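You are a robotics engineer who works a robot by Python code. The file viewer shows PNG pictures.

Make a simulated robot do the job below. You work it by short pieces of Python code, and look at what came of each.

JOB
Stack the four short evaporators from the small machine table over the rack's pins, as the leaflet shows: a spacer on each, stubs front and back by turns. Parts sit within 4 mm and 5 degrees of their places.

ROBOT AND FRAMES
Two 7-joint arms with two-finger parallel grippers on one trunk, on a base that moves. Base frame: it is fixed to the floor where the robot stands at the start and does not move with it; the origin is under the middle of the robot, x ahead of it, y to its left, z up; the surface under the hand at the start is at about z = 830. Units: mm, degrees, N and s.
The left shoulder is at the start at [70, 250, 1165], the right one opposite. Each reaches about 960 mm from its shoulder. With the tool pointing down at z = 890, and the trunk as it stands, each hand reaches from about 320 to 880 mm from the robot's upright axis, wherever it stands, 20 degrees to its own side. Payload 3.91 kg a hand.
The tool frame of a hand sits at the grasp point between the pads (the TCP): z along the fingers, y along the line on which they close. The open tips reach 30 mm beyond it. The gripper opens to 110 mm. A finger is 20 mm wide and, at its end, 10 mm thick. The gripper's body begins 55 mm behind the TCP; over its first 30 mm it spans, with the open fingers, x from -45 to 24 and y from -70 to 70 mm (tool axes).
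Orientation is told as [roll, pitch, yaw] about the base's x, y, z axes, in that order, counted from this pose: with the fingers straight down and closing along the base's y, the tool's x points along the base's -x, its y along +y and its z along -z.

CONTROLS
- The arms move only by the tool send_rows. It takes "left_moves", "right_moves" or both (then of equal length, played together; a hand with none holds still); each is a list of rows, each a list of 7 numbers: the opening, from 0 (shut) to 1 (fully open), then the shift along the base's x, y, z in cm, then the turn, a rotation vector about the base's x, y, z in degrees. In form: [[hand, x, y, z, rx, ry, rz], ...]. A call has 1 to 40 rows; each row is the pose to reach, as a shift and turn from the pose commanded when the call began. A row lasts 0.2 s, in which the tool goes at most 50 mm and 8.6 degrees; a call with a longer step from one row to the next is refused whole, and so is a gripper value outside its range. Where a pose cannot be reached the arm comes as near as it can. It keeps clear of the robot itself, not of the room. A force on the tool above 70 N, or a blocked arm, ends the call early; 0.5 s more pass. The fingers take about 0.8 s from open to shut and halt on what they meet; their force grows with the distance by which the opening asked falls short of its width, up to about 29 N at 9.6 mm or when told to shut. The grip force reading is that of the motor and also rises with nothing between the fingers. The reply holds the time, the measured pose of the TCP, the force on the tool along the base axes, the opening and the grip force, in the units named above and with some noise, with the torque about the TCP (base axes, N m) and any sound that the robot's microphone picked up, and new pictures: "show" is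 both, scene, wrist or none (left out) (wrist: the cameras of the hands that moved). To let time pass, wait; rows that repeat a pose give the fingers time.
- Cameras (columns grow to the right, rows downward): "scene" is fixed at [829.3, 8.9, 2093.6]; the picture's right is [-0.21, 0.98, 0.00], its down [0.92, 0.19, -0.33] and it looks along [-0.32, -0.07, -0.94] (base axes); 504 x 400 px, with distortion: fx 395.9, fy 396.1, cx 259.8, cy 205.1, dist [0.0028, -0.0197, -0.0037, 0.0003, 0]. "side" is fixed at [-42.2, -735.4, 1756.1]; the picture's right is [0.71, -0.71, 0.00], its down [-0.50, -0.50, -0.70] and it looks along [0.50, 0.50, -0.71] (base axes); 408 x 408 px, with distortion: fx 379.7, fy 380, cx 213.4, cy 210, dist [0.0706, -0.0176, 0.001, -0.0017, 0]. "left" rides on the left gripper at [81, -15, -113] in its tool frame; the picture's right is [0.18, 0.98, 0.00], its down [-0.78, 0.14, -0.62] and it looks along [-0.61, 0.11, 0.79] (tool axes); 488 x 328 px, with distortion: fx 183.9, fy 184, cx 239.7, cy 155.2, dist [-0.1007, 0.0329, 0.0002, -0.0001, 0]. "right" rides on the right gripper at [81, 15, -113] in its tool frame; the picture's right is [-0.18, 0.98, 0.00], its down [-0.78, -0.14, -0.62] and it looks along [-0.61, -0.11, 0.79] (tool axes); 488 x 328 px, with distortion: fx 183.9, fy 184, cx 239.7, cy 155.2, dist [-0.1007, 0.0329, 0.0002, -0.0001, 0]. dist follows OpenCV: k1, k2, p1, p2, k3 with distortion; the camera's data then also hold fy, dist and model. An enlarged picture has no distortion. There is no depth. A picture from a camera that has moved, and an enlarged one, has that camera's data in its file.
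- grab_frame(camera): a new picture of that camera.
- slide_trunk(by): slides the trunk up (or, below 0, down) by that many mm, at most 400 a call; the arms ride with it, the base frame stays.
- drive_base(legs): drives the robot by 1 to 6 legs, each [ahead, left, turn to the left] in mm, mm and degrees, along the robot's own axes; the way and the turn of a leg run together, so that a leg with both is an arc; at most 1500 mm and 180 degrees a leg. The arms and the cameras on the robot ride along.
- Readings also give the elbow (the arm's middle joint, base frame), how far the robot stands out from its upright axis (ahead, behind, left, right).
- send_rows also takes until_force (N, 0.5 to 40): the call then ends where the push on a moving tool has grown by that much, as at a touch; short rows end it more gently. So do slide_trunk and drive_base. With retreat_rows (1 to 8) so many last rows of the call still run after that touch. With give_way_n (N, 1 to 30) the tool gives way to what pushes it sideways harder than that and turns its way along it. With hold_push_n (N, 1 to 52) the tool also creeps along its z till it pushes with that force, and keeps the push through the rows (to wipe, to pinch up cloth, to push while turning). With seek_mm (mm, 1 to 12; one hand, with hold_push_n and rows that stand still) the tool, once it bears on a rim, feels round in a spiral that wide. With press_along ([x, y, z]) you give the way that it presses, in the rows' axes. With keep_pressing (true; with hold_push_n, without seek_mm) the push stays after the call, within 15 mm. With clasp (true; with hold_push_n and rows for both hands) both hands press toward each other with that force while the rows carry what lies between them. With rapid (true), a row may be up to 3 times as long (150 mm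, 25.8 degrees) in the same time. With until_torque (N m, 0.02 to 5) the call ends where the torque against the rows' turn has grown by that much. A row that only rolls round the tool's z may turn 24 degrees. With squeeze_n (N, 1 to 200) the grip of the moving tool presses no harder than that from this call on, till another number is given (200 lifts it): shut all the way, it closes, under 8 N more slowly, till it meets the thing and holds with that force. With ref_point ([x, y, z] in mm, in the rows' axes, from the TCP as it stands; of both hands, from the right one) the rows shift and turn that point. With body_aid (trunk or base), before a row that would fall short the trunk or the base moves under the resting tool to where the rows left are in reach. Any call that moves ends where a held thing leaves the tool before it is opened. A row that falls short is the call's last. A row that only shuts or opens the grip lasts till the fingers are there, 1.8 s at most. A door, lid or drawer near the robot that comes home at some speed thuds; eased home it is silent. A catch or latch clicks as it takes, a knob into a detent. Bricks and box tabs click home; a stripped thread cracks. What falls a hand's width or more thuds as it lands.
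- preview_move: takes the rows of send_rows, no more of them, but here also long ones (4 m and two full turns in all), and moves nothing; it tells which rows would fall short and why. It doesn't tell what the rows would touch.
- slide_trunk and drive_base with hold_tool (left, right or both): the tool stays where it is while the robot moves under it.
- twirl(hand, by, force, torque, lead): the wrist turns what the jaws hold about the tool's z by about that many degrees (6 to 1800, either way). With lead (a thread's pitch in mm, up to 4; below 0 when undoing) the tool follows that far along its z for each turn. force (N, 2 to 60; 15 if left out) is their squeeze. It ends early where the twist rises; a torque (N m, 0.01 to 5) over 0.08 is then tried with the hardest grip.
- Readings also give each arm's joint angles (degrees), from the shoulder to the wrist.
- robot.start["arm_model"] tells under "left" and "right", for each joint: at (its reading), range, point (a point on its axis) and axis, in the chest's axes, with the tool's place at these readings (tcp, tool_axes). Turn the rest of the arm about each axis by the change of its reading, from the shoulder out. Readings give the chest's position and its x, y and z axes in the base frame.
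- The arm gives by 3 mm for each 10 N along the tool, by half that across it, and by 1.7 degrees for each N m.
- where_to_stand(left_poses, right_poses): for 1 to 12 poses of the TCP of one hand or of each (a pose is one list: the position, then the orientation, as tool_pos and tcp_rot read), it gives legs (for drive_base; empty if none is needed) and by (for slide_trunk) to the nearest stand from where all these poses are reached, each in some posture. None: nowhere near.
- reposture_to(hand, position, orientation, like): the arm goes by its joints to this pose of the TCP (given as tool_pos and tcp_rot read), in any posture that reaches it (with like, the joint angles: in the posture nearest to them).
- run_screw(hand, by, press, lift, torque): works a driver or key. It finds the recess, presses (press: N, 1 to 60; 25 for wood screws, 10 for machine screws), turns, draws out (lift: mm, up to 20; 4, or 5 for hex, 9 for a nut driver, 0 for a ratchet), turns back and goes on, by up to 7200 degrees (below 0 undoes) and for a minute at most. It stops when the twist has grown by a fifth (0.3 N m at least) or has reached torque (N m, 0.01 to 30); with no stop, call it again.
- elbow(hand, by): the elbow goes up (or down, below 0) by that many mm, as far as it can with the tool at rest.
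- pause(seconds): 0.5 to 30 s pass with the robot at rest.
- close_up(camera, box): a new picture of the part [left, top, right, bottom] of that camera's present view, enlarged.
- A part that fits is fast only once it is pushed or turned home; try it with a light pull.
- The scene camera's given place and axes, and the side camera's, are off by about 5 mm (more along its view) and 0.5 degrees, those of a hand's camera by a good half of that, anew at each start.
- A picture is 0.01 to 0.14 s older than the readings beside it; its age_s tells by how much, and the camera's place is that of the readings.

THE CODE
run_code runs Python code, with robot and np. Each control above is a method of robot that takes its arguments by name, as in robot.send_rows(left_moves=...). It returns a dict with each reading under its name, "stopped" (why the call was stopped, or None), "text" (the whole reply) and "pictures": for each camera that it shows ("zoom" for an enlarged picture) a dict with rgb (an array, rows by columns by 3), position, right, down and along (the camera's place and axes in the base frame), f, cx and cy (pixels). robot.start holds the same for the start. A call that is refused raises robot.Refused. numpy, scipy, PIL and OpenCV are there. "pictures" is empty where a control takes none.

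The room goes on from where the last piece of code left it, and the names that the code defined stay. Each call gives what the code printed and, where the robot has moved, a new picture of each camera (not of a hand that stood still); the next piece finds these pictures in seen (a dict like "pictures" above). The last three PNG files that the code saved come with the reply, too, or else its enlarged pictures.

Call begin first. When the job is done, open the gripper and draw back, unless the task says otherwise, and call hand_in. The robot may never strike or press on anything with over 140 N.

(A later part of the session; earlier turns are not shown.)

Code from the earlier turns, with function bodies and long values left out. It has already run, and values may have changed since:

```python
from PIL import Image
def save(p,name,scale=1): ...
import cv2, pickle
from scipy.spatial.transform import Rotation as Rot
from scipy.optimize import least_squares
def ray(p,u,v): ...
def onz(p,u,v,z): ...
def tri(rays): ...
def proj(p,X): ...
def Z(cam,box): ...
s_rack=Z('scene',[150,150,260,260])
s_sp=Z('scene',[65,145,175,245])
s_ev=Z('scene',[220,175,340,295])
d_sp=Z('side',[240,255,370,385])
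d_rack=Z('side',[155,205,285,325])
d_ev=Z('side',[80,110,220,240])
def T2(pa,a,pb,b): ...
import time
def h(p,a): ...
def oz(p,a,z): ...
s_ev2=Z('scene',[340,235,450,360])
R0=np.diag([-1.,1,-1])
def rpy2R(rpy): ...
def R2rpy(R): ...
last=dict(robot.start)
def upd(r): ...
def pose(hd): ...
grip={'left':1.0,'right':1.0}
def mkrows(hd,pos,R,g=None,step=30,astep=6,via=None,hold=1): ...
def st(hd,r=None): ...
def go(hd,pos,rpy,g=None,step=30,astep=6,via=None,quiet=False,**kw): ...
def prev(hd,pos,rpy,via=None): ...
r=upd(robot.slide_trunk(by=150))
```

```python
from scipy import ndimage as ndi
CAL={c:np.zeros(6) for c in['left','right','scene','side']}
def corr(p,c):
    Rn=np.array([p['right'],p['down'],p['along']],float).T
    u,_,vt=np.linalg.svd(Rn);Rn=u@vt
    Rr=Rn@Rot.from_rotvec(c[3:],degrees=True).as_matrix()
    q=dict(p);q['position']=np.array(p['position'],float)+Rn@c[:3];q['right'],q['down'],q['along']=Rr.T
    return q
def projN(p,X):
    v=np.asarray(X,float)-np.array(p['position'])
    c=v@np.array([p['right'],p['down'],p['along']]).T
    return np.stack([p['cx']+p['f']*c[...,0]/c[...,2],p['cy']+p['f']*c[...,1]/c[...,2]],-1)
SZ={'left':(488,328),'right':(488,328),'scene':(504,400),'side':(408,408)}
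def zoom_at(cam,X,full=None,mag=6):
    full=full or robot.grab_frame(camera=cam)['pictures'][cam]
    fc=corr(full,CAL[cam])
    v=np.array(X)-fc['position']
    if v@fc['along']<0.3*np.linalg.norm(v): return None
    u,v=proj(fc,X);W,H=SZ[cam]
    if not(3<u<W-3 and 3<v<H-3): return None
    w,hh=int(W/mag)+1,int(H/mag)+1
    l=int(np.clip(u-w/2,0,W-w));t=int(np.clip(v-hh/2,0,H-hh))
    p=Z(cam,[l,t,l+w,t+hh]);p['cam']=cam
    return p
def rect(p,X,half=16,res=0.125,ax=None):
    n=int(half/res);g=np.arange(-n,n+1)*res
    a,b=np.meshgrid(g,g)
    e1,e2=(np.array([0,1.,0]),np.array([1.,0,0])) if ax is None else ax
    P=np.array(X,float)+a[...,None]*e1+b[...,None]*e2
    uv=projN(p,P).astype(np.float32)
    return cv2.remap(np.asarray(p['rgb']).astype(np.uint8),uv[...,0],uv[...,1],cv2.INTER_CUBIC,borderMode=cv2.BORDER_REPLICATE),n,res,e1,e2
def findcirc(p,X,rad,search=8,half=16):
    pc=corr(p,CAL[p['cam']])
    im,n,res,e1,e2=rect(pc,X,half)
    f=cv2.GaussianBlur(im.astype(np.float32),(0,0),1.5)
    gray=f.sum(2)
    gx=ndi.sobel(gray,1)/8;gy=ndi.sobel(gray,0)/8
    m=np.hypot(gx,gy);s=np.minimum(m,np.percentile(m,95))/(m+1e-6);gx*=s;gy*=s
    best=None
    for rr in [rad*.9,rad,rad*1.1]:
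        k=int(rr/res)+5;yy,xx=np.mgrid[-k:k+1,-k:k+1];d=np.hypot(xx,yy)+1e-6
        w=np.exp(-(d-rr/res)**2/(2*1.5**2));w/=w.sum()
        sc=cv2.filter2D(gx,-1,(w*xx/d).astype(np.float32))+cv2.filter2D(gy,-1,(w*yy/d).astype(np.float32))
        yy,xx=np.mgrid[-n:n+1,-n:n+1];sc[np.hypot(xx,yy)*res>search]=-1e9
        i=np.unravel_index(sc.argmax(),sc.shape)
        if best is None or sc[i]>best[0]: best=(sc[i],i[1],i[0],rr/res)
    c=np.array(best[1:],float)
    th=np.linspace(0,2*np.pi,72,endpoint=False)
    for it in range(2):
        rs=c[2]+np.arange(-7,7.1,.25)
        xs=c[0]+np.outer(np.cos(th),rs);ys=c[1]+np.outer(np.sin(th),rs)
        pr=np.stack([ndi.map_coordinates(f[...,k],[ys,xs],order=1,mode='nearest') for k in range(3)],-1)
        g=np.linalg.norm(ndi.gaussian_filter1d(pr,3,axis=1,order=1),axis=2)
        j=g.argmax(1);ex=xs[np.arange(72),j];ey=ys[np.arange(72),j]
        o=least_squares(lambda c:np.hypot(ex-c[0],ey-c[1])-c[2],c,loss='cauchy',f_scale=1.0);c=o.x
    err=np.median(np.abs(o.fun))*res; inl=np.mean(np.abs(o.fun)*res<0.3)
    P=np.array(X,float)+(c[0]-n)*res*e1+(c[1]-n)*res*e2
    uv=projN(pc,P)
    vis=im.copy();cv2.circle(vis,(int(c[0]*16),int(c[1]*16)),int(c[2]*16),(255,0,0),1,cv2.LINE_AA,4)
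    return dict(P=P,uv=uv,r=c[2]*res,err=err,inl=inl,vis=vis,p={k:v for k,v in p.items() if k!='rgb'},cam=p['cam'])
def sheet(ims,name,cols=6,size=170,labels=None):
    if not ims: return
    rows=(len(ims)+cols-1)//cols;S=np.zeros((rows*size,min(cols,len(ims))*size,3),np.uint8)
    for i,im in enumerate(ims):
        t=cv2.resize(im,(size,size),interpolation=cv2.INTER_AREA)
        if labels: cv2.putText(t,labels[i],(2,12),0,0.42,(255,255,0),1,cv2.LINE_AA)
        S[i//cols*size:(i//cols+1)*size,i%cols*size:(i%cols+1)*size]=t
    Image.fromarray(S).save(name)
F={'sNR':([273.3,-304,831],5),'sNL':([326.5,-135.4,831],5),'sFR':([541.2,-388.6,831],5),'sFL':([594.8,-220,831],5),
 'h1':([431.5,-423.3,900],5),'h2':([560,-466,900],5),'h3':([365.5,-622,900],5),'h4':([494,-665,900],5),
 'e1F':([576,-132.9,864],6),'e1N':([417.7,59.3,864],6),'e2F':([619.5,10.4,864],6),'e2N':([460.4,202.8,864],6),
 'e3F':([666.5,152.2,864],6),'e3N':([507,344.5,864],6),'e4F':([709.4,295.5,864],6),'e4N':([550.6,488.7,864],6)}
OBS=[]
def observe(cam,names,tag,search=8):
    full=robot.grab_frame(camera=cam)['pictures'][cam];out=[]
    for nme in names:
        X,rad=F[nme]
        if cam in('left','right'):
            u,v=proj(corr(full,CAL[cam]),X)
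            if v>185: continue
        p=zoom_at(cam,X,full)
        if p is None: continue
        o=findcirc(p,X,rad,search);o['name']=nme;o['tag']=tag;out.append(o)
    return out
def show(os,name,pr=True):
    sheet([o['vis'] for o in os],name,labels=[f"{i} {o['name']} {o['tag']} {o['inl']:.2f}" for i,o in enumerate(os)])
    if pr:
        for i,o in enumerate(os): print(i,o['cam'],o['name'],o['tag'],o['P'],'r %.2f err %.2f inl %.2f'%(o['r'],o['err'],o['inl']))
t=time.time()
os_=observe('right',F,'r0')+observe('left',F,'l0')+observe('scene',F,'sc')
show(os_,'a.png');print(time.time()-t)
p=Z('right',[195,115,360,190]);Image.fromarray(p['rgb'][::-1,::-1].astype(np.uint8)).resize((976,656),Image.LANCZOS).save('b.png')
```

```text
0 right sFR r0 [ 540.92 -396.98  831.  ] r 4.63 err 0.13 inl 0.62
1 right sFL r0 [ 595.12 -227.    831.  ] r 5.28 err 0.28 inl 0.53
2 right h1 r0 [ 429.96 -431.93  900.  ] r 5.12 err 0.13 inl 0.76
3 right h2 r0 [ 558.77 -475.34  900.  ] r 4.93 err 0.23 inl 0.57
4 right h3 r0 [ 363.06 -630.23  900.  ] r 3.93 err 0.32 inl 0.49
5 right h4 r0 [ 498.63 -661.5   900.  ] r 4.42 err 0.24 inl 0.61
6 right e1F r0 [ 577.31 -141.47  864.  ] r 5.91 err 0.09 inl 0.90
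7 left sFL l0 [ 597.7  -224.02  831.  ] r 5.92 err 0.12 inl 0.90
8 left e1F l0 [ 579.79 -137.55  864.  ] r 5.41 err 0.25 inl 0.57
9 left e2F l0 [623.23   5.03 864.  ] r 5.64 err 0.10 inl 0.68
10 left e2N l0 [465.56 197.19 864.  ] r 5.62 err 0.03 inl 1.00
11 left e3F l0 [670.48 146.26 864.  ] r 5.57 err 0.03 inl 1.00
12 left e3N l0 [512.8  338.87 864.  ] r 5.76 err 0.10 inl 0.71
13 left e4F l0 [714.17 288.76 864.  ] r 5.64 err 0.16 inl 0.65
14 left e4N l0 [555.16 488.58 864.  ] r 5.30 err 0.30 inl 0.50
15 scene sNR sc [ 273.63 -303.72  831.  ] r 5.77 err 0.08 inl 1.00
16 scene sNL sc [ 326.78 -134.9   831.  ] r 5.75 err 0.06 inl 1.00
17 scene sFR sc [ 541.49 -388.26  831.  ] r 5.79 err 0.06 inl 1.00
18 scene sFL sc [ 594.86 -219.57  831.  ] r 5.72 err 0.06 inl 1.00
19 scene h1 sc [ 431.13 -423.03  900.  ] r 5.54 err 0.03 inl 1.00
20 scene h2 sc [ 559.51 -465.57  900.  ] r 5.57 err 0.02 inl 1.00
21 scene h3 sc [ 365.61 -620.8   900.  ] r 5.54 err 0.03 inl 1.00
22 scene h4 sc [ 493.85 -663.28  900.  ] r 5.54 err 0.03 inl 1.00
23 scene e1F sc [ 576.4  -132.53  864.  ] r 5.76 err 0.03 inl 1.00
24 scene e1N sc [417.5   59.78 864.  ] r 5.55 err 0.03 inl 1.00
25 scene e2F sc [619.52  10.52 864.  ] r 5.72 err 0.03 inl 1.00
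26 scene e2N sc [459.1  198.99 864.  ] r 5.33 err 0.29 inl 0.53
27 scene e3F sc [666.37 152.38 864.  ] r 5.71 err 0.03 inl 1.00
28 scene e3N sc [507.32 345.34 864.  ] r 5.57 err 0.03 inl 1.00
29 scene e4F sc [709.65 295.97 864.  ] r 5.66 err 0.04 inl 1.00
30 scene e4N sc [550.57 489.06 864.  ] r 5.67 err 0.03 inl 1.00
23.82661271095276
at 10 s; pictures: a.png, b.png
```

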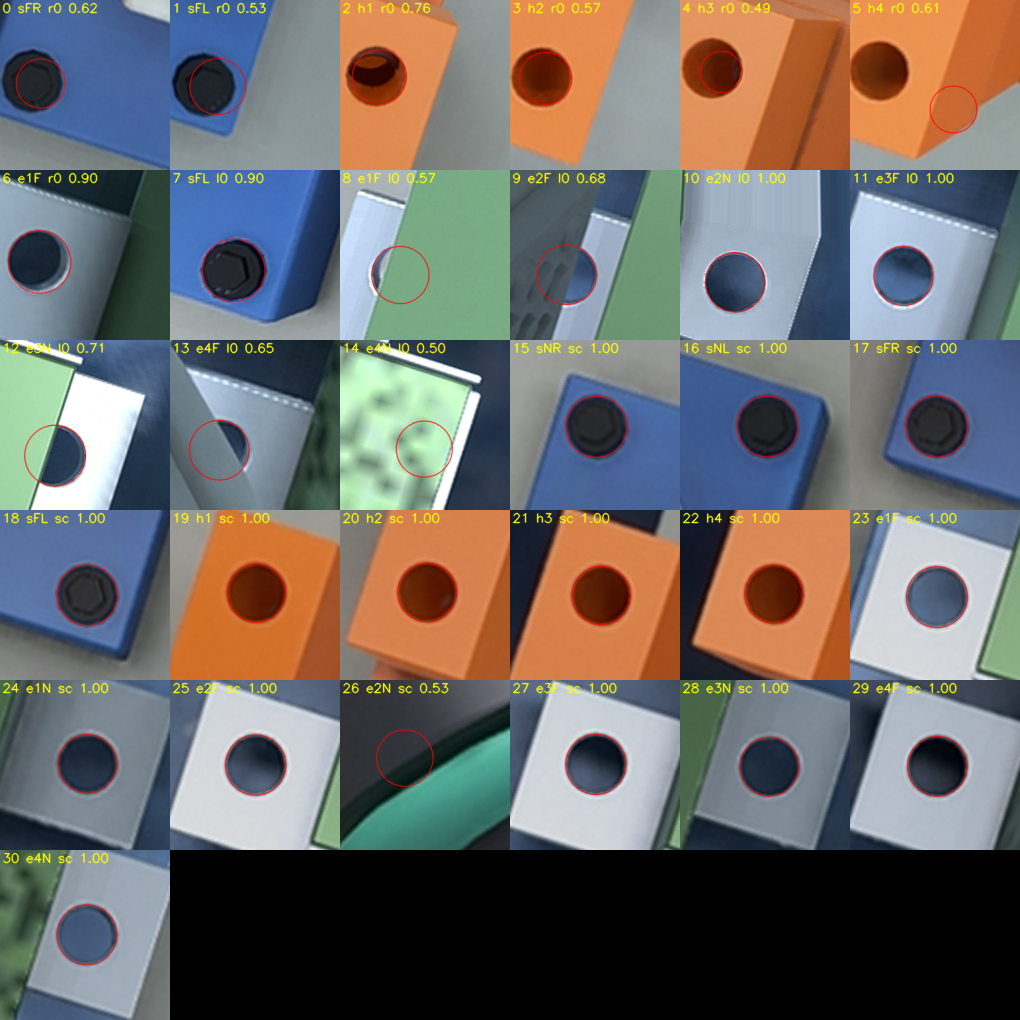

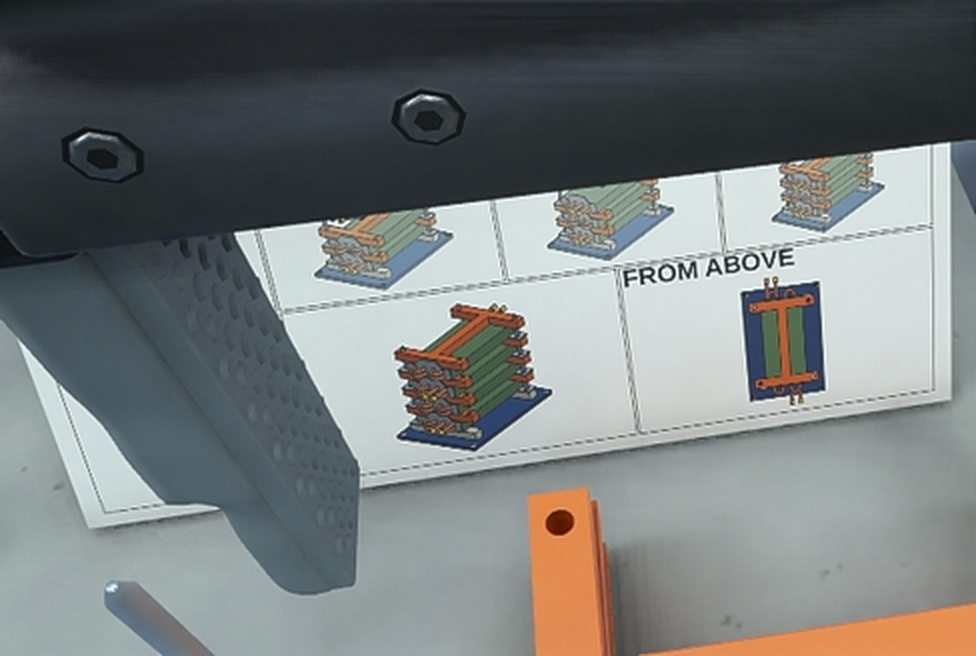

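```python
for o in os_:
    if o['cam']=='scene' and o['inl']>.95: F[o['name']]=(o['P'],5.6)
F['e2N']=([460.4,202.8,864],5.6)
OBS=[o for o in os_ if o['inl']>=.95]
def observe(cam,names,tag,search=13):
    full=robot.grab_frame(camera=cam)['pictures'][cam];out=[]
    for nme in names:
        X,rad=F[nme]
        if cam in('left','right'):
            fc=corr(full,CAL[cam]);u,v=proj(fc,X)
            if v>185 or ((np.array(X)-fc['position'])@[0,0,-1])/np.linalg.norm(np.array(X)-fc['position'])<0.62: continue
        p=zoom_at(cam,X,full)
        if p is None: continue
        o=findcirc(p,X,rad,search,half=search+9);o['name']=nme;o['tag']=tag;out.append(o)
    return out
RN=['sNR','sNL','sFR','sFL','h1','h2','h3','h4','e1F','e1N','e2F']
new=observe('right',RN,'r0')
go('right',[450,-380,1130],[0,18,-17.5]); new+=observe('right',RN,'r1')
go('right',[440,-400,1130],[0,0,-107.5]); new+=observe('right',RN,'r2')
go('right',[470,-480,1130],[0,15,-107.5]); new+=observe('right',RN,'r3')
show(new,'a.png')
```

```text
right pos [449.9, -378.0, 1129.6] rot [-0.2, 17.7, -17.7] F [1.1, -0.2, -0.8] T [0.01, -0.01, 0.02] w 109.7 gf 0.0 
    q [88.9, 72.3, -89.5, 113.9, -75.6, 98.6, -119.7] elbow [209.3, -627.3, 1318.7] stop None
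right pos [439.0, -400.4, 1127.5] rot [0.0, -0.3, -107.4] F [0.7, -0.4, 0.7] T [0.03, 0.0, -0.02] w 109.7 gf 0.0 
    q [86.7, 80.7, -86.1, 124.9, -90.5, 90.9, -28.4] elbow [150.6, -640.9, 1314.8] stop None
right pos [469.7, -479.8, 1131.1] rot [0.0, 15.1, -107.6] F [-1.0, 0.4, 0.0] T [-0.01, 0.0, 0.01] w 109.7 gf 0.1 
    q [83.9, 88.6, -84.1, 111.2, -78.7, 80.0, -50.8] elbow [99.4, -647.7, 1317.2] stop None
0 right sFR r0 [ 540.51 -398.59  831.  ] r 5.80 err 0.06 inl 1.00
1 right sFL r0 [ 594.8  -229.66  831.  ] r 5.87 err 0.09 inl 0.99
2 right h1 r0 [ 429.83 -432.43  900.  ] r 5.60 err 0.03 inl 1.00
3 right h2 r0 [ 558.58 -476.11  900.  ] r 5.57 err 0.03 inl 1.00
4 right h3 r0 [ 362.37 -632.01  900.  ] r 5.61 err 0.03 inl 1.00
5 right h4 r0 [ 491.47 -675.57  900.  ] r 5.57 err 0.04 inl 1.00
6 right e1F r0 [ 577.03 -141.82  864.  ] r 5.60 err 0.03 inl 1.00
7 right sNR r1 [ 272.87 -312.39  831.  ] r 5.80 err 0.06 inl 1.00
8 right sFR r1 [ 542.27 -399.03  831.  ] r 5.79 err 0.06 inl 1.00
9 right sFL r1 [ 587.94 -212.12  831.  ] r 5.58 err 0.32 inl 0.49
10 right h1 r1 [ 431.1 -433.1  900. ] r 5.59 err 0.03 inl 1.00
11 right h2 r1 [ 560.4  -476.68  900.  ] r 5.59 err 0.03 inl 1.00
12 right h3 r1 [ 363.41 -633.98  900.  ] r 5.65 err 0.03 inl 1.00
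13 right h4 r1 [ 499.71 -665.82  900.  ] r 4.73 err 0.25 inl 0.56
14 right e1F r1 [ 578.41 -141.41  864.  ] r 5.65 err 0.03 inl 0.97
15 right e2F r1 [622.06   1.42 864.  ] r 5.54 err 0.08 inl 0.78
16 right sNR r2 [ 274.34 -307.69  831.  ] r 5.83 err 0.06 inl 1.00
17 right sFR r2 [ 543.15 -394.45  831.  ] r 5.41 err 0.15 inl 0.65
18 right h1 r2 [ 432.17 -428.42  900.  ] r 5.59 err 0.02 inl 1.00
19 right h2 r2 [ 561.21 -471.92  900.  ] r 5.57 err 0.03 inl 1.00
20 right h3 r2 [ 365.11 -627.22  900.  ] r 5.57 err 0.03 inl 1.00
21 right h4 r2 [ 493.97 -670.58  900.  ] r 5.55 err 0.03 inl 1.00
22 right sNR r3 [ 273.85 -306.69  831.  ] r 5.88 err 0.09 inl 1.00
23 right sFR r3 [ 543.91 -393.79  831.  ] r 5.74 err 0.03 inl 1.00
24 right h1 r3 [ 432.25 -428.11  900.  ] r 5.64 err 0.03 inl 1.00
25 right h2 r3 [ 561.79 -471.95  900.  ] r 5.63 err 0.03 inl 1.00
26 right h3 r3 [ 365.58 -608.95  900.  ] r 6.17 err 0.28 inl 0.57
27 right h4 r3 [ 487.82 -658.83  900.  ] r 5.07 err 0.43 inl 0.35
at 17 s; pictures: scene, right, side, a.png
```

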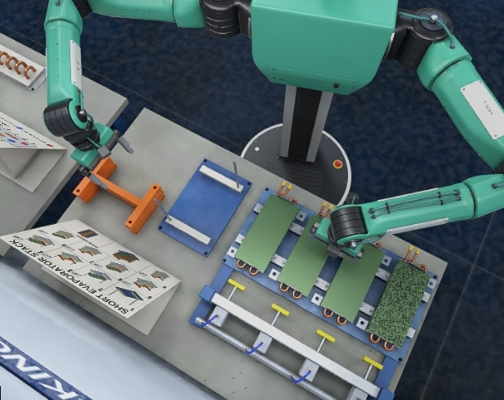

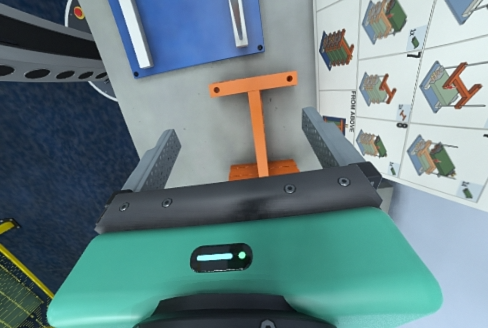

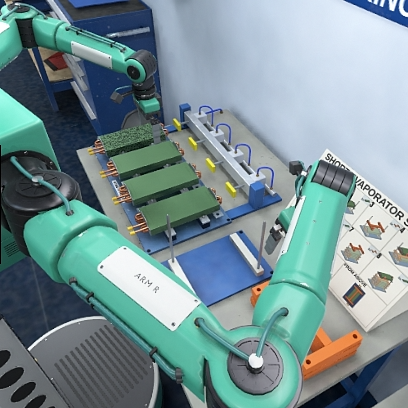

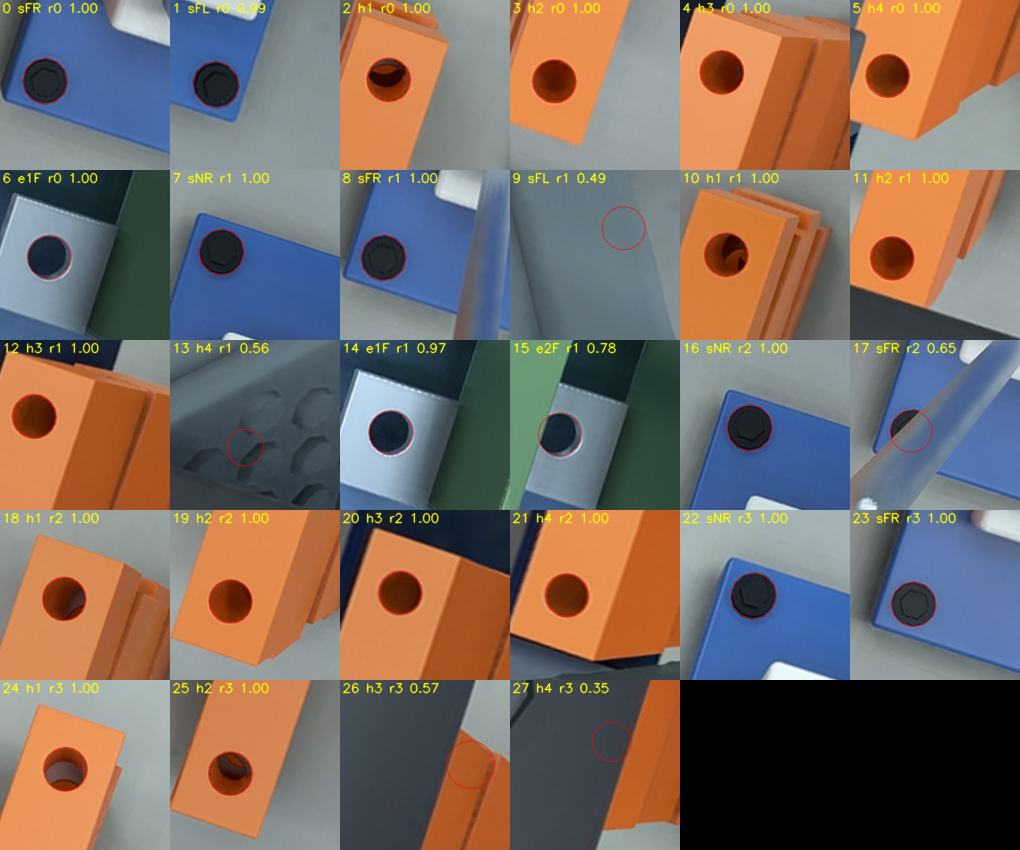

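```python
OBS+=[o for o in new if o['inl']>=.95]
new=[]
go('right',[400,-380,1140],[0,0,-197.5]); new+=observe('right',RN,'r4')
go('right',[430,-230,1140],[0,0,-107.5]); new+=observe('right',RN,'r5')
go('right',[380,-200,1140],[0,5,-17.5]); new+=observe('right',RN,'r6')
go('right',[420,-520,1140],[0,0,-60]); new+=observe('right',RN,'r7')
good=[o for o in new if o['inl']>=.95];OBS+=good
show(good,'a.png',False);print(len(good))
```

```text
right pos [398.6, -379.2, 1138.5] rot [-0.2, 0.1, 162.7] F [0.3, 1.0, -0.1] T [-0.01, 0.01, -0.02] w 109.7 gf 0.0 
    q [81.8, 83.1, -79.1, 132.5, -89.1, 92.4, 66.6] elbow [140.1, -644.5, 1312.6] stop None
right pos [431.7, -229.2, 1139.5] rot [0.3, -0.3, -107.5] F [0.1, 0.3, -0.5] T [-0.02, -0.01, 0.01] w 109.7 gf 0.1 
    q [85.4, 57.4, -82.8, 131.1, -90.2, 94.3, 0.9] elbow [301.1, -577.1, 1304.1] stop None
right pos [379.8, -200.3, 1142.9] rot [-0.2, 5.2, -17.6] F [0.9, 0.5, 0.2] T [0.03, -0.01, 0.02] w 109.7 gf 0.0 
    q [83.1, 54.9, -80.6, 136.4, -85.0, 94.8, -80.8] elbow [313.8, -566.2, 1296.9] stop None
right pos [420.7, -521.2, 1138.7] rot [0.1, 0.1, -60.1] F [0.0, 0.6, 0.6] T [-0.04, 0.01, -0.01] w 109.7 gf 0.0 
    q [75.8, 92.9, -75.3, 116.5, -89.2, 89.9, -96.3] elbow [69.7, -652.1, 1331.4] stop None
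16
at 31 s; pictures: scene, right, side, a.png
```

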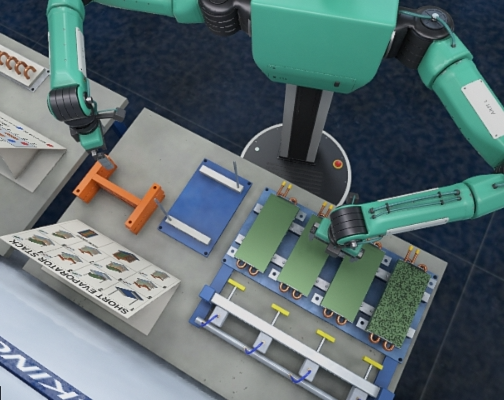

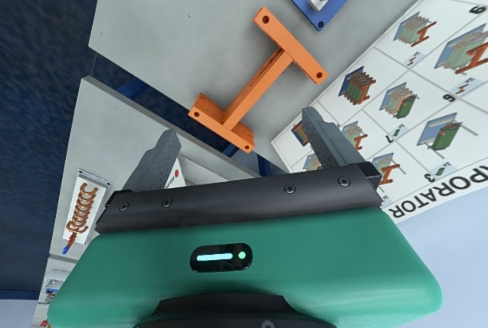

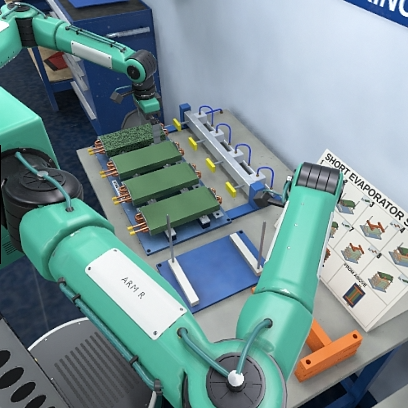

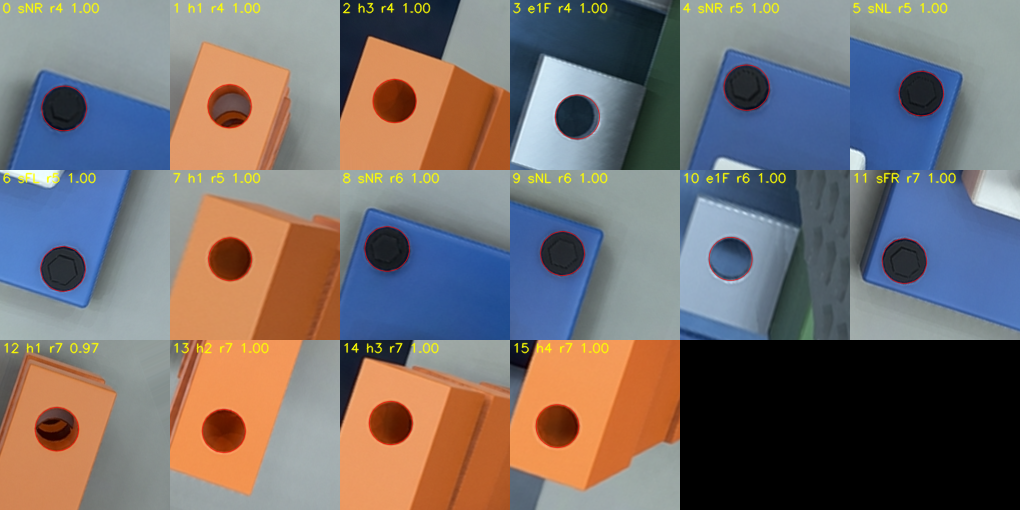

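```python
LN=['sNR','sNL','sFR','sFL','h1','h2']+[f'e{i}{s}' for i in(1,2,3,4) for s in'FN']
new=[]
go('left',[540,300,1080],[0,15,-17.5]); new+=observe('left',LN,'l1')
go('left',[600,300,1060],[0,0,-107.5]); new+=observe('left',LN,'l2')
go('left',[540,150,1080],[0,0,-190]); new+=observe('left',LN,'l3')
go('left',[480,-130,1140],[0,0,-190]); new+=observe('left',LN,'l4')
go('left',[470,-100,1140],[0,0,-107.5]); new+=observe('left',LN,'l5')
go('left',[400,-150,1140],[0,5,-17.5]); new+=observe('left',LN,'l6')
go('left',[450,20,1120],[0,10,-17.5]); new+=observe('left',LN,'l7')
good=[o for o in new if o['inl']>=.95];OBS+=good
show(good,'a.png',False);print(len(good))
```

```text
left pos [541.9, 299.9, 1078.2] rot [-0.2, 14.8, -17.5] F [-0.1, -0.4, 0.0] T [-0.02, 0.02, 0.02] w 110.0 gf 0.1 
    q [92.5, 51.7, -102.2, 101.4, 97.3, -91.9, 31.5] elbow [332.9, 553.5, 1328.8] stop None
left pos [599.2, 300.7, 1059.6] rot [-0.2, -0.3, -107.4] F [-0.3, 0.0, 0.5] T [0.0, -0.04, 0.0] w 110.0 gf 0.1 
    q [88.6, 52.0, -99.1, 98.5, 87.7, -79.8, -60.8] elbow [332.5, 556.5, 1316.6] stop None
left pos [540.5, 150.1, 1078.9] rot [0.1, 0.3, 169.9] F [0.3, -0.2, 0.3] T [0.01, -0.03, 0.0] w 110.0 gf 0.0 
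    q [91.1, 39.1, -99.5, 109.1, 87.6, -81.0, -120.0] elbow [394.8, 485.5, 1329.2] stop None
left pos [480.0, -130.0, 1141.1] rot [0.0, 0.2, 170.0] F [0.2, 0.6, 0.0] T [-0.01, 0.02, 0.04] w 110.0 gf 0.0 
    q [94.7, 1.8, -93.7, 94.2, 94.2, -86.0, -97.9] elbow [469.9, 241.9, 1357.7] stop None
left pos [468.5, -100.0, 1140.8] rot [0.2, -0.3, -107.1] F [-0.2, -0.7, -0.5] T [-0.03, -0.01, -0.01] w 110.0 gf 0.1 
    q [97.3, 5.9, -95.8, 99.9, 96.1, -83.3, -13.9] elbow [467.3, 272.2, 1369.7] stop None
left pos [402.9, -152.3, 1139.8] rot [-0.3, 4.9, -17.8] F [-0.4, -0.3, 0.3] T [0.01, 0.02, -0.01] w 110.0 gf 0.0 
    q [100.4, -3.1, -98.3, 99.1, 103.9, -80.1, 82.1] elbow [460.0, 208.4, 1396.6] stop None
left pos [448.5, 18.9, 1120.4] rot [0.2, 10.3, -17.6] F [0.7, -0.2, 0.6] T [0.03, -0.02, 0.02] w 110.0 gf 0.0 
    q [98.4, 20.7, -101.9, 110.7, 103.8, -82.5, 69.5] elbow [447.6, 373.8, 1379.9] stop None
28
at 52 s; pictures: scene, left, side, a.png
```

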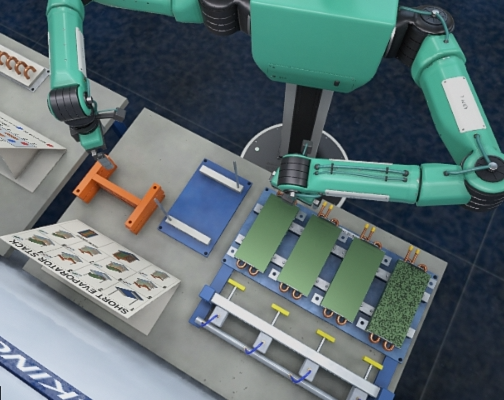

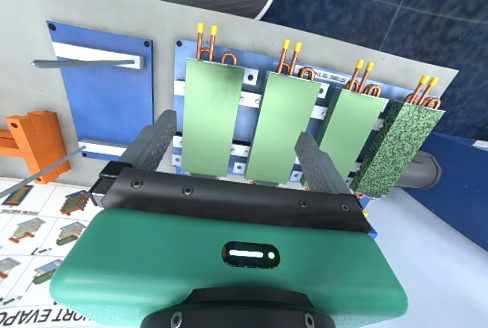

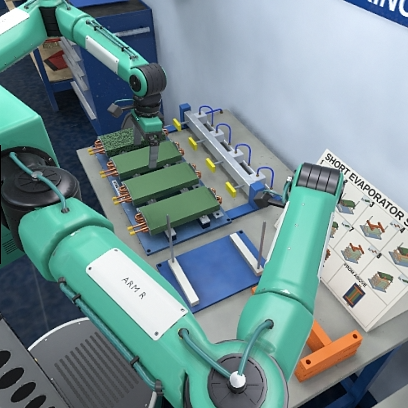

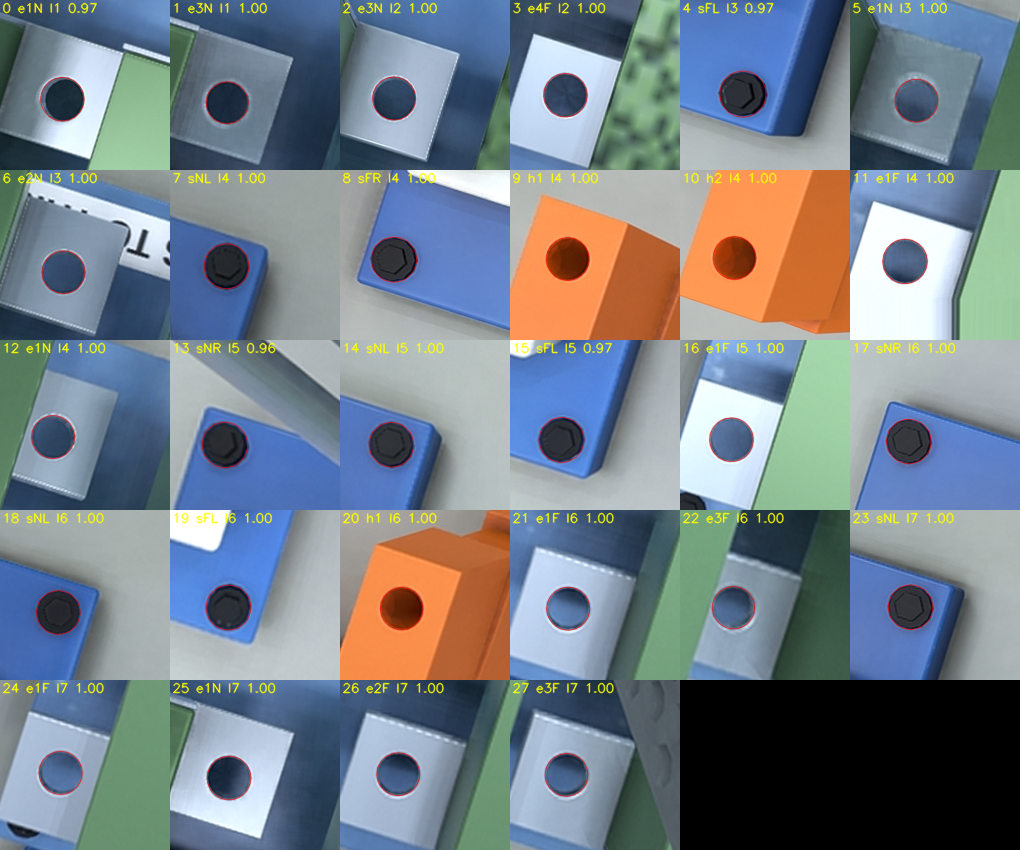

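```python
sd=observe('side',['sNR','sFR','sFL','sNL','e1F','e2F','e3F'],'sd',search=11)
show(sd,'a.png')
OBS+=[o for o in sd if o['inl']>=.9]
def bundle(OBS,verbose=True):
    names=sorted({o['name'] for o in OBS});cams=['left','right','scene','side']
    x0=np.concatenate([CAL[c] for c in cams]+[np.array(F[n][0],float) for n in names])
    def un(x): return {c:x[6*i:6*i+6] for i,c in enumerate(cams)},{n:x[24+3*i:27+3*i] for i,n in enumerate(names)}
    def res(x,raw=False):
        C,P=un(x);out=[]
        for o in OBS:
            pc=corr(o['p'],C[o['cam']]);d=np.linalg.norm(P[o['name']]-pc['position'])
            out.append((projN(pc,P[o['name']])-o['uv'])*d/pc['f'])
        if raw: return np.array(out)
        pr=[C[c]/np.array([3,3,3,.3,.3,.3])/(1 if c in('left','right') else 1.7)*.3 for c in cams]
        # level groups
        for g in 'she':
            z=np.array([P[n][2] for n in names if n[0]==g]);pr.append((z-z.mean())*1.0)
        return np.concatenate([np.ravel(out)]+pr)
    s=least_squares(res,x0,loss='soft_l1',f_scale=.5);C,P=un(s.x);rr=res(s.x,True)
    if verbose:
        for c in cams: print(c,C[c])
        for n in names: print(n,P[n],sum(o['name']==n for o in OBS))
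        for t in sorted({o['tag'] for o in OBS}):
            m=[i for i,o in enumerate(OBS) if o['tag']==t];print(t,len(m),'mean',rr[m].mean(0),'rms %.2f'%np.sqrt((rr[m]**2).mean()))
    return C,P
C,P=bundle(OBS)
```

```text
0 side sNR sd [ 277.98 -298.18  831.  ] r 5.02 err 0.32 inl 0.49
1 side sFR sd [ 549.26 -395.74  831.  ] r 5.87 err 0.26 inl 0.51
2 side sFL sd [ 599.11 -222.8   831.  ] r 5.95 err 0.12 inl 0.85
3 side sNL sd [ 329.97 -138.66  831.  ] r 5.91 err 0.12 inl 0.93
4 side e1F sd [ 580.66 -135.19  864.  ] r 5.59 err 0.03 inl 1.00
5 side e2F sd [623.8    9.12 864.  ] r 5.49 err 0.12 inl 0.64
6 side e3F sd [671.36 151.96 864.  ] r 4.89 err 0.22 inl 0.61
left [-0.06  0.31 -3.29 -0.05  0.01 -0.1 ]
right [ 0.06  0.54  1.7  -0.14  0.38  0.01]
scene [ 0.92 -4.48 -3.52 -0.25 -0.38  0.09]
side [ 0.48  0.22  0.72 -0.09  0.1   0.08]
e1F [ 579.6  -139.85  864.91] 10
e1N [420.59  52.84 864.83] 5
e2F [622.71   3.6  864.73] 2
e2N [464.13 197.49 864.59] 2
e3F [669.82 146.03 864.82] 4
e3N [510.8  338.36 864.95] 3
e4F [713.02 289.46 864.82] 2
e4N [554.11 482.02 864.81] 1
h1 [ 433.79 -431.14  901.1 ] 10
h2 [ 562.36 -474.41  900.98] 7
h3 [ 367.33 -630.16  900.61] 6
h4 [ 495.99 -673.56  900.71] 4
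sFL [ 598.93 -227.43  831.34] 6
sFR [ 544.68 -397.04  831.68] 6
sNL [ 329.94 -142.45  831.75] 8
sNR [ 276.7  -311.68  831.91] 9
l0 2 mean [-0.04 -0.01] rms 0.32
l1 2 mean [ 0.9  -0.28] rms 0.86
l2 2 mean [ 0.44 -0.03] rms 0.41
l3 3 mean [0.66 0.84] rms 0.89
l4 6 mean [ 0.06 -0.08] rms 0.22
l5 4 mean [-1.11 -0.3 ] rms 0.85
l6 6 mean [-0.42 -0.23] rms 0.45
l7 5 mean [0.18 0.58] rms 0.57
r0 7 mean [0.51 1.15] rms 0.93
r1 6 mean [-0.04 -0.36] rms 0.41
r2 5 mean [ 0.25 -0.03] rms 0.25
r3 4 mean [-0.14  0.11] rms 0.16
r4 4 mean [ 0.58 -0.18] rms 0.60
r5 4 mean [-0.53 -0.13] rms 0.51
r6 3 mean [-0.01  0.34] rms 0.43
r7 5 mean [-1.   -0.74] rms 0.94
sc 15 mean [0.   0.02] rms 0.18
sd 2 mean [0. 0.] rms 0.01
at 52 s; pictures: a.png
```

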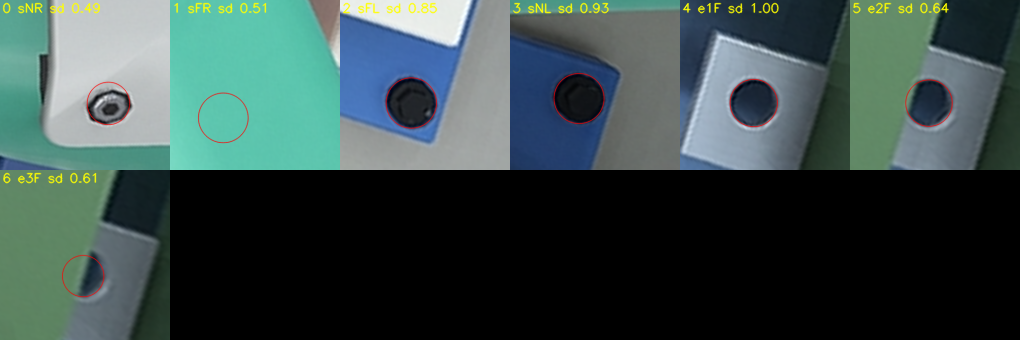

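```python
for c in C: CAL[c]=C[c].copy()
for n in P: F[n]=(P[n].copy(),5.6)
def Rz(a): return Rot.from_euler('z',a,degrees=True).as_matrix()
RC=np.mean([P[n] for n in['sNR','sNL','sFR','sFL']],0);RC[2]=0;RY=-17.6
pinF=RC+Rz(RY)@[105,-67.75,1051];pinN=RC+Rz(RY)@[-105,67.75,1051]
print(RC,pinF,pinN)
def facing(cam,X,half=14,res=.08,full=None):
    p=zoom_at(cam,X,full)
    if p is None: return None,None
    pc=corr(p,CAL[cam]);d=np.array(X)-pc['position'];d/=np.linalg.norm(d)
    e1=np.cross(d,[0,0,1.]);e1/=np.linalg.norm(e1);e2=np.cross(d,e1)
    im,n,res,e1,e2=rect(pc,X,half,res,(e1,e2))
    return im,dict(pc=pc,n=n,res=res,e1=e1,e2=e2,X=np.array(X,float))
def cross(im,n,c=(255,0,0)):
    im=im.copy()
    for a,b in[((n,0),(n,n-25)),((n,n+25),(n,2*n)),((0,n),(n-25,n)),((n+25,n),(2*n,n))]: cv2.line(im,a,b,c,1)
    return im
ims=[];lb=[]
for nm,X in[('F',pinF),('N',pinN)]:
    for cam in['scene','side','left']:
        im,m=facing(cam,X)
        if im is not None: ims.append(cross(im,m['n']));lb.append(nm+cam)
sheet(ims,'a.png',3,351,lb)
EV={}
for i in(1,2,3,4):
    a,b=P[f'e{i}F'],P[f'e{i}N'];d=a-b
    EV[i]=((a+b)/2,np.degrees(np.arctan2(d[1],d[0]))+np.degrees(np.arctan2(67.75,105)));print(i,EV[i],np.linalg.norm(d))
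ims=[];lb=[]
for sx,sy in[(-1,-1),(-1,1),(1,-1),(1,1)]:
    X=EV[1][0]+Rz(EV[1][1])@[120*sx,51.5*sy,25]
    for cam in['scene','side','left']:
        im,m=facing(cam,X)
        ims.append(cross(im,m['n']) if im is not None else np.zeros((9,9,3),np.uint8));lb.append(f'{sx}{sy}'+cam)
sheet(ims,'b.png',3,300,lb)
```

```text
[ 437.56 -269.65    0.  ] [ 517.16 -365.98 1051.  ] [ 357.96 -173.32 1051.  ]
1 (array([500.09, -43.5 , 864.87]), np.float64(-17.638005980847318)) 249.82543709988508
2 (array([543.42, 100.55, 864.66]), np.float64(-17.886763431930014)) 250.4824581607605
3 (array([590.31, 242.19, 864.88]), np.float64(-17.582259291660193)) 249.55410126503622
4 (array([633.57, 385.74, 864.81]), np.float64(-17.63886309921253)) 249.66132038969525
at 52 s; pictures: a.png, b.png
```

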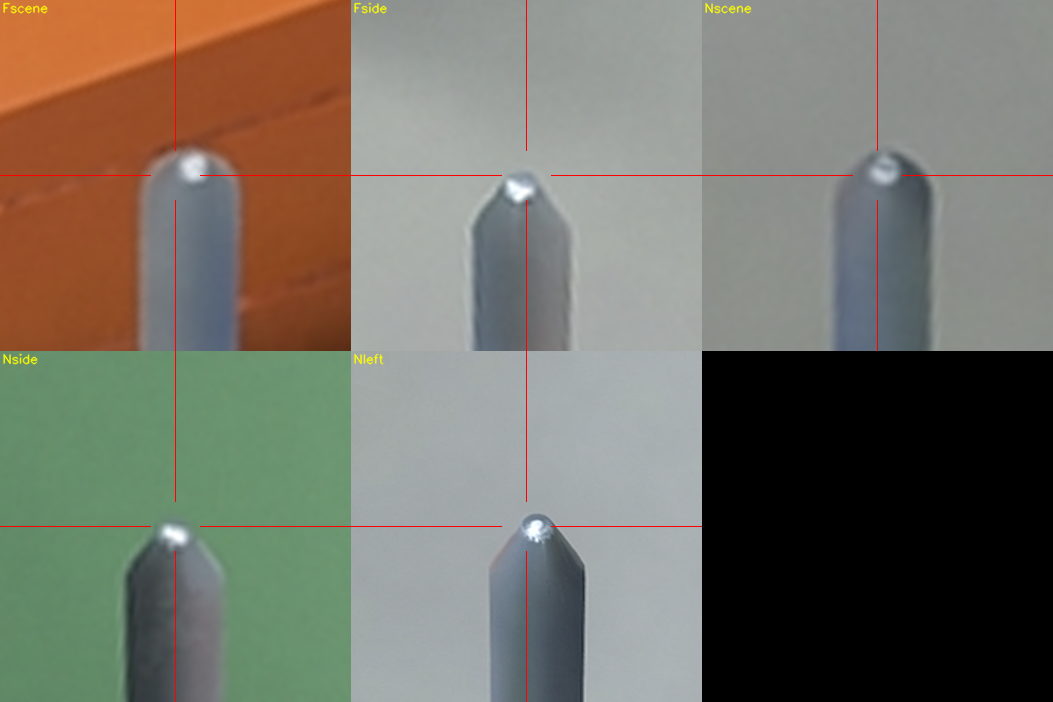

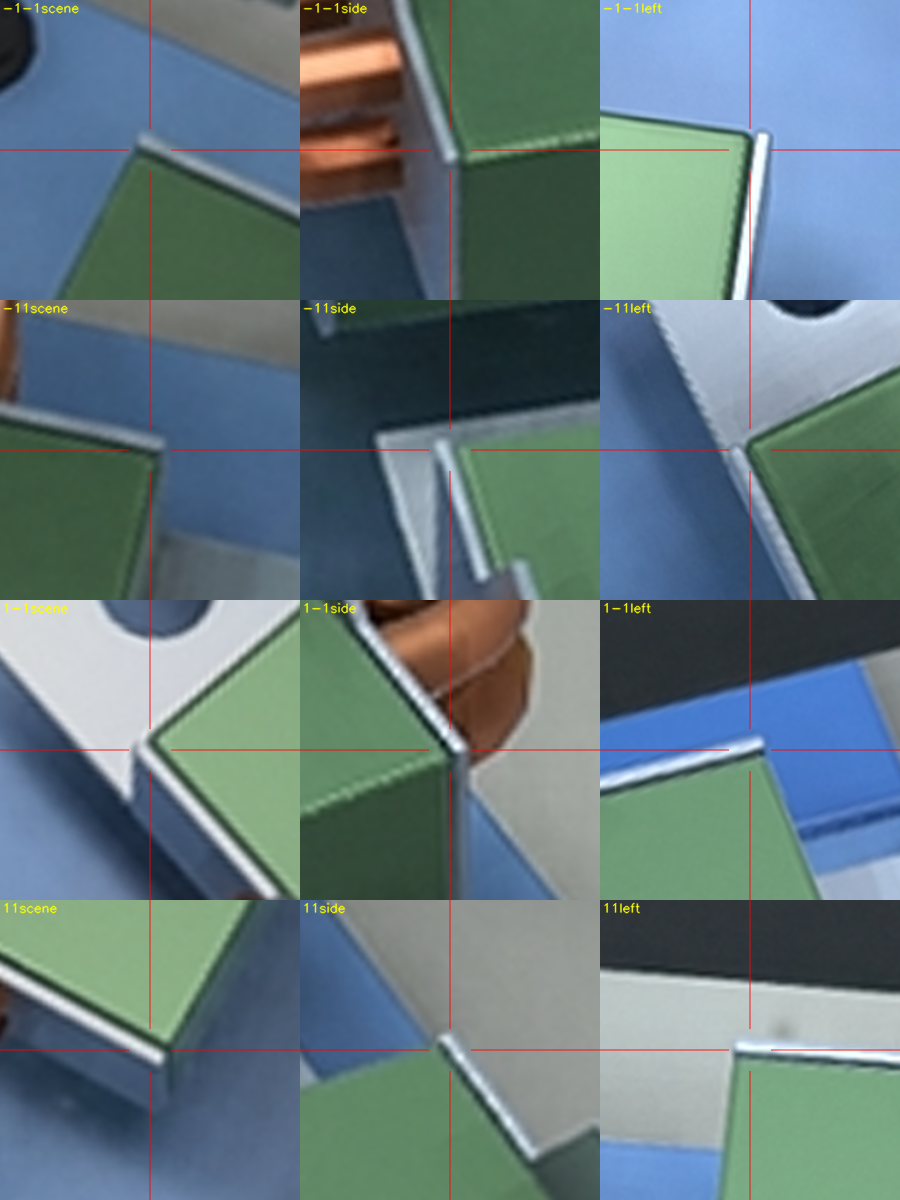

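```python
def fine(hd,pos,rpy,tol=.35,atol=.15,n=4,**kw):
    R=rpy2R(rpy) if np.ndim(rpy)==1 else rpy
    for i in range(n):
        p0,Rc=pose(hd)
        e=np.linalg.norm(p0-pos);a=np.linalg.norm(Rot.from_matrix(R@Rc.T).as_rotvec(degrees=True))
        if e<tol and a<atol: break
        r=go(hd,pos,R,quiet=True,**kw)
        if r['stopped']: break
    st(hd)
c,y=EV[1]
go('left',[c[0],c[1],1000],[0,0,y])
go('left',[c[0],c[1],935],[0,0,y],step=15)
fine('left',np.array([c[0],c[1],935]),[0,0,y])
for i in range(4):
    r=upd(robot.pause(seconds=0.5));print(r['left_tool_pos'],r['left_tcp_rot'],r['left_wrist_force'],r['left_ft_torque'],r['robot x, y, heading'])
p=Z('left',[130,70,350,200]);save(p,'a.png',2)
```

```text
left pos [498.0, -44.0, 1002.1] rot [-0.2, 0.0, -17.6] F [0.0, 0.4, -0.1] T [0.0, 0.0, -0.01] w 110.0 gf 0.0 
    q [90.0, 11.0, -109.4, 99.1, 86.6, -70.7, 71.1] elbow [465.2, 308.3, 1315.6] stop None
left pos [501.7, -40.3, 931.7] rot [-0.2, 0.1, -17.6] F [0.5, 0.1, 0.6] T [0.0, 0.01, 0.02] w 110.0 gf 0.0 
    q [84.4, 9.4, -113.6, 94.3, 81.8, -65.9, 70.3] elbow [465.2, 297.5, 1274.9] stop None
left pos [499.8, -44.5, 934.1] rot [0.0, -0.1, -17.5] F [0.9, -0.6, -0.6] T [0.0, 0.01, 0.0] w 110.0 gf 0.0 
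    q [84.4, 9.1, -113.3, 94.4, 81.7, -66.3, 70.7] elbow [461.8, 293.4, 1277.0] stop None
[499.4, -44.4, 934.6] [0.0, -0.1, -17.5] [0.3, -0.3, -0.2] [0.01, 0.0, -0.03] [-1.7, 0.2, 0.1]
[499.5, -44.4, 934.6] [0.0, -0.1, -17.5] [0.1, 0.0, 0.6] [0.03, 0.02, 0.03] [-1.7, 0.2, 0.1]
[499.5, -44.4, 934.6] [0.0, -0.1, -17.5] [0.1, 1.2, 0.8] [0.0, 0.02, -0.01] [-1.7, 0.2, 0.1]
[499.5, -44.4, 934.6] [0.0, -0.1, -17.5] [0.2, 0.1, 0.5] [0.0, -0.01, -0.04] [-1.7, 0.2, 0.1]
at 60 s; pictures: scene, left, side, a.png
```

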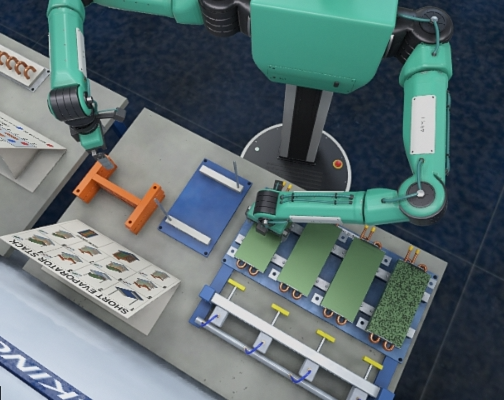

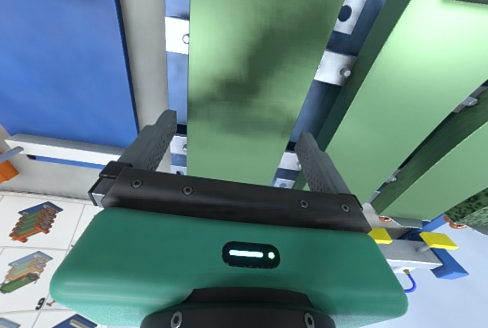

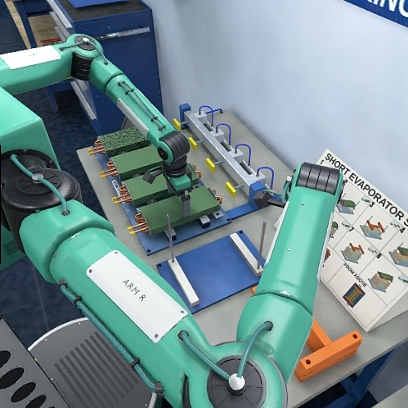

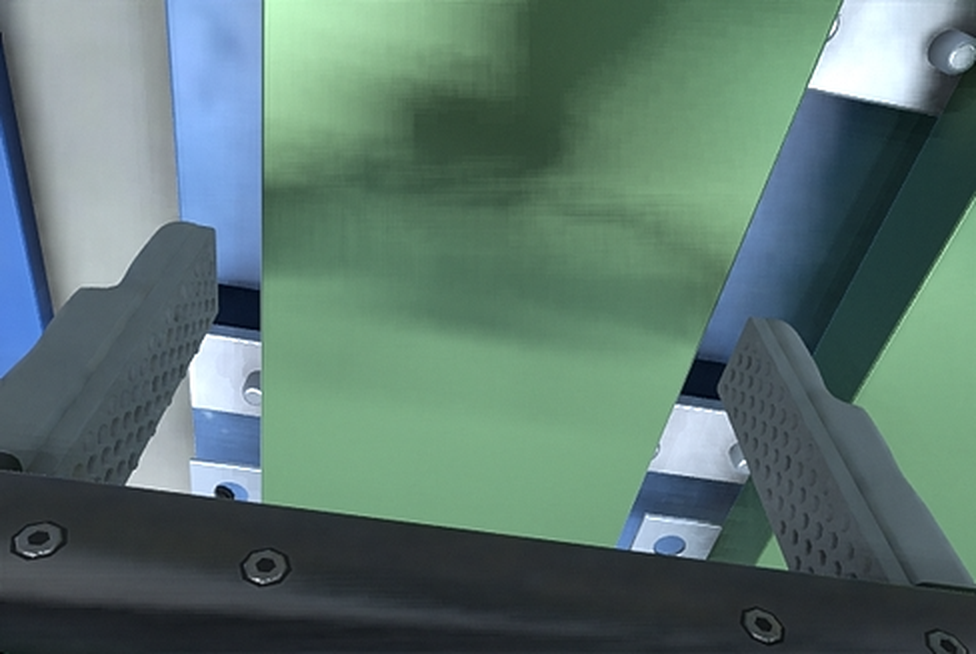

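```python
def toolframe(hd,p):
    # picture re-expressed in the tool frame, from its calibrated mount
    pos,R=pose(hd);pc=corr(p,CAL[hd]);q=dict(pc)
    q['position']=R.T@(pc['position']-pos)
    for k in('right','down','along'): q[k]=R.T@pc[k]
    return q
def edges(hd,ztop,xs=(-30,0,30,60),hw=52.5):
    pos,R=pose(hd);full=robot.grab_frame(camera=hd)['pictures'][hd];out=[]
    for s in(-1,1):
        for x in xs:
            X=pos+R@[x,s*hw,0];X[2]=ztop
            p=zoom_at(hd,X,full)
            if p is None: continue
            im,n,res,e1,e2=rect(corr(p,CAL[hd]),X,8,.1,(R[:,1]*[1,1,0],R[:,0]*[1,1,0]))
            f=im[n-30:n+30].astype(float).mean(0);gr=(f[:,1]-f[:,2])/(f.sum(1)+1)
            g=-s*ndi.gaussian_filter1d(gr,1.5,order=1);j=g.argmax()
            out.append((s,x,s*hw+(j-n)*res,im))
    return out
e=edges('left',890)
for a in e: print(a[:3])
sheet([a[3] for a in e],'a.png',4,200)
pt=toolframe('left',p)
for nm,uv in[('tipA',(214,228)),('tipB',(752,319))]:
    o,d=ray(pt,uv[0]/2-.25,uv[1]/2-.25);print(nm,o+d*(30-o[2])/d[2])
```

```text
(-1, -30, np.float64(-52.2))
(-1, 0, np.float64(-52.3))
(-1, 30, np.float64(-52.3))
(-1, 60, np.float64(-52.3))
(1, -30, np.float64(52.6))
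(1, 0, np.float64(52.6))
(1, 30, np.float64(52.6))
(1, 60, np.float64(52.6))
tipA [  8.95 -58.39  30.  ]
tipB [ 8.5  55.11 30.  ]
at 60 s; pictures: a.png
```

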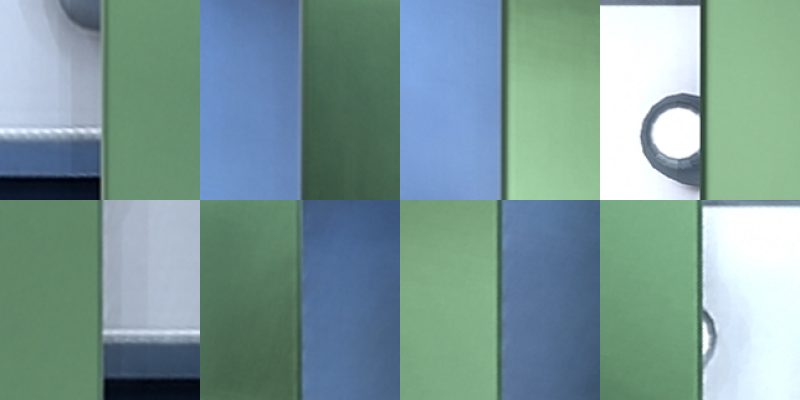

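```python
def overlay(p,pt,segs,name=None,sc=2):
    im=cv2.resize(np.asarray(p['rgb']).astype(np.uint8),None,fx=sc,fy=sc,interpolation=cv2.INTER_CUBIC)
    for a,b,*c in segs:
        ua=(projN(pt,a)+.5)*sc-.5;ub=(projN(pt,b)+.5)*sc-.5
        cv2.line(im,tuple(int(v*16) for v in ua),tuple(int(v*16) for v in ub),c[0] if c else (255,0,0),1,cv2.LINE_AA,4)
    if name: Image.fromarray(im).save(name)
    return im
def fing(w):
    s=[]
    for y in(-w/2,w/2):
        s+=[([10,y,-40],[10,y,30]),([-10,y,-40],[-10,y,30]),([10,y,30],[-10,y,30])]
    return s
pa=Z('left',[105,100,205,180]);pb=Z('left',[270,120,370,205])
overlay(pa,toolframe('left',pa),fing(110),'a.png');overlay(pb,toolframe('left',pb),fing(110),'b.png')
print(toolframe('left',pa)['position'])
```

```text
[  82.93  -16.28 -114.92]
at 60 s; pictures: a.png, b.png
```

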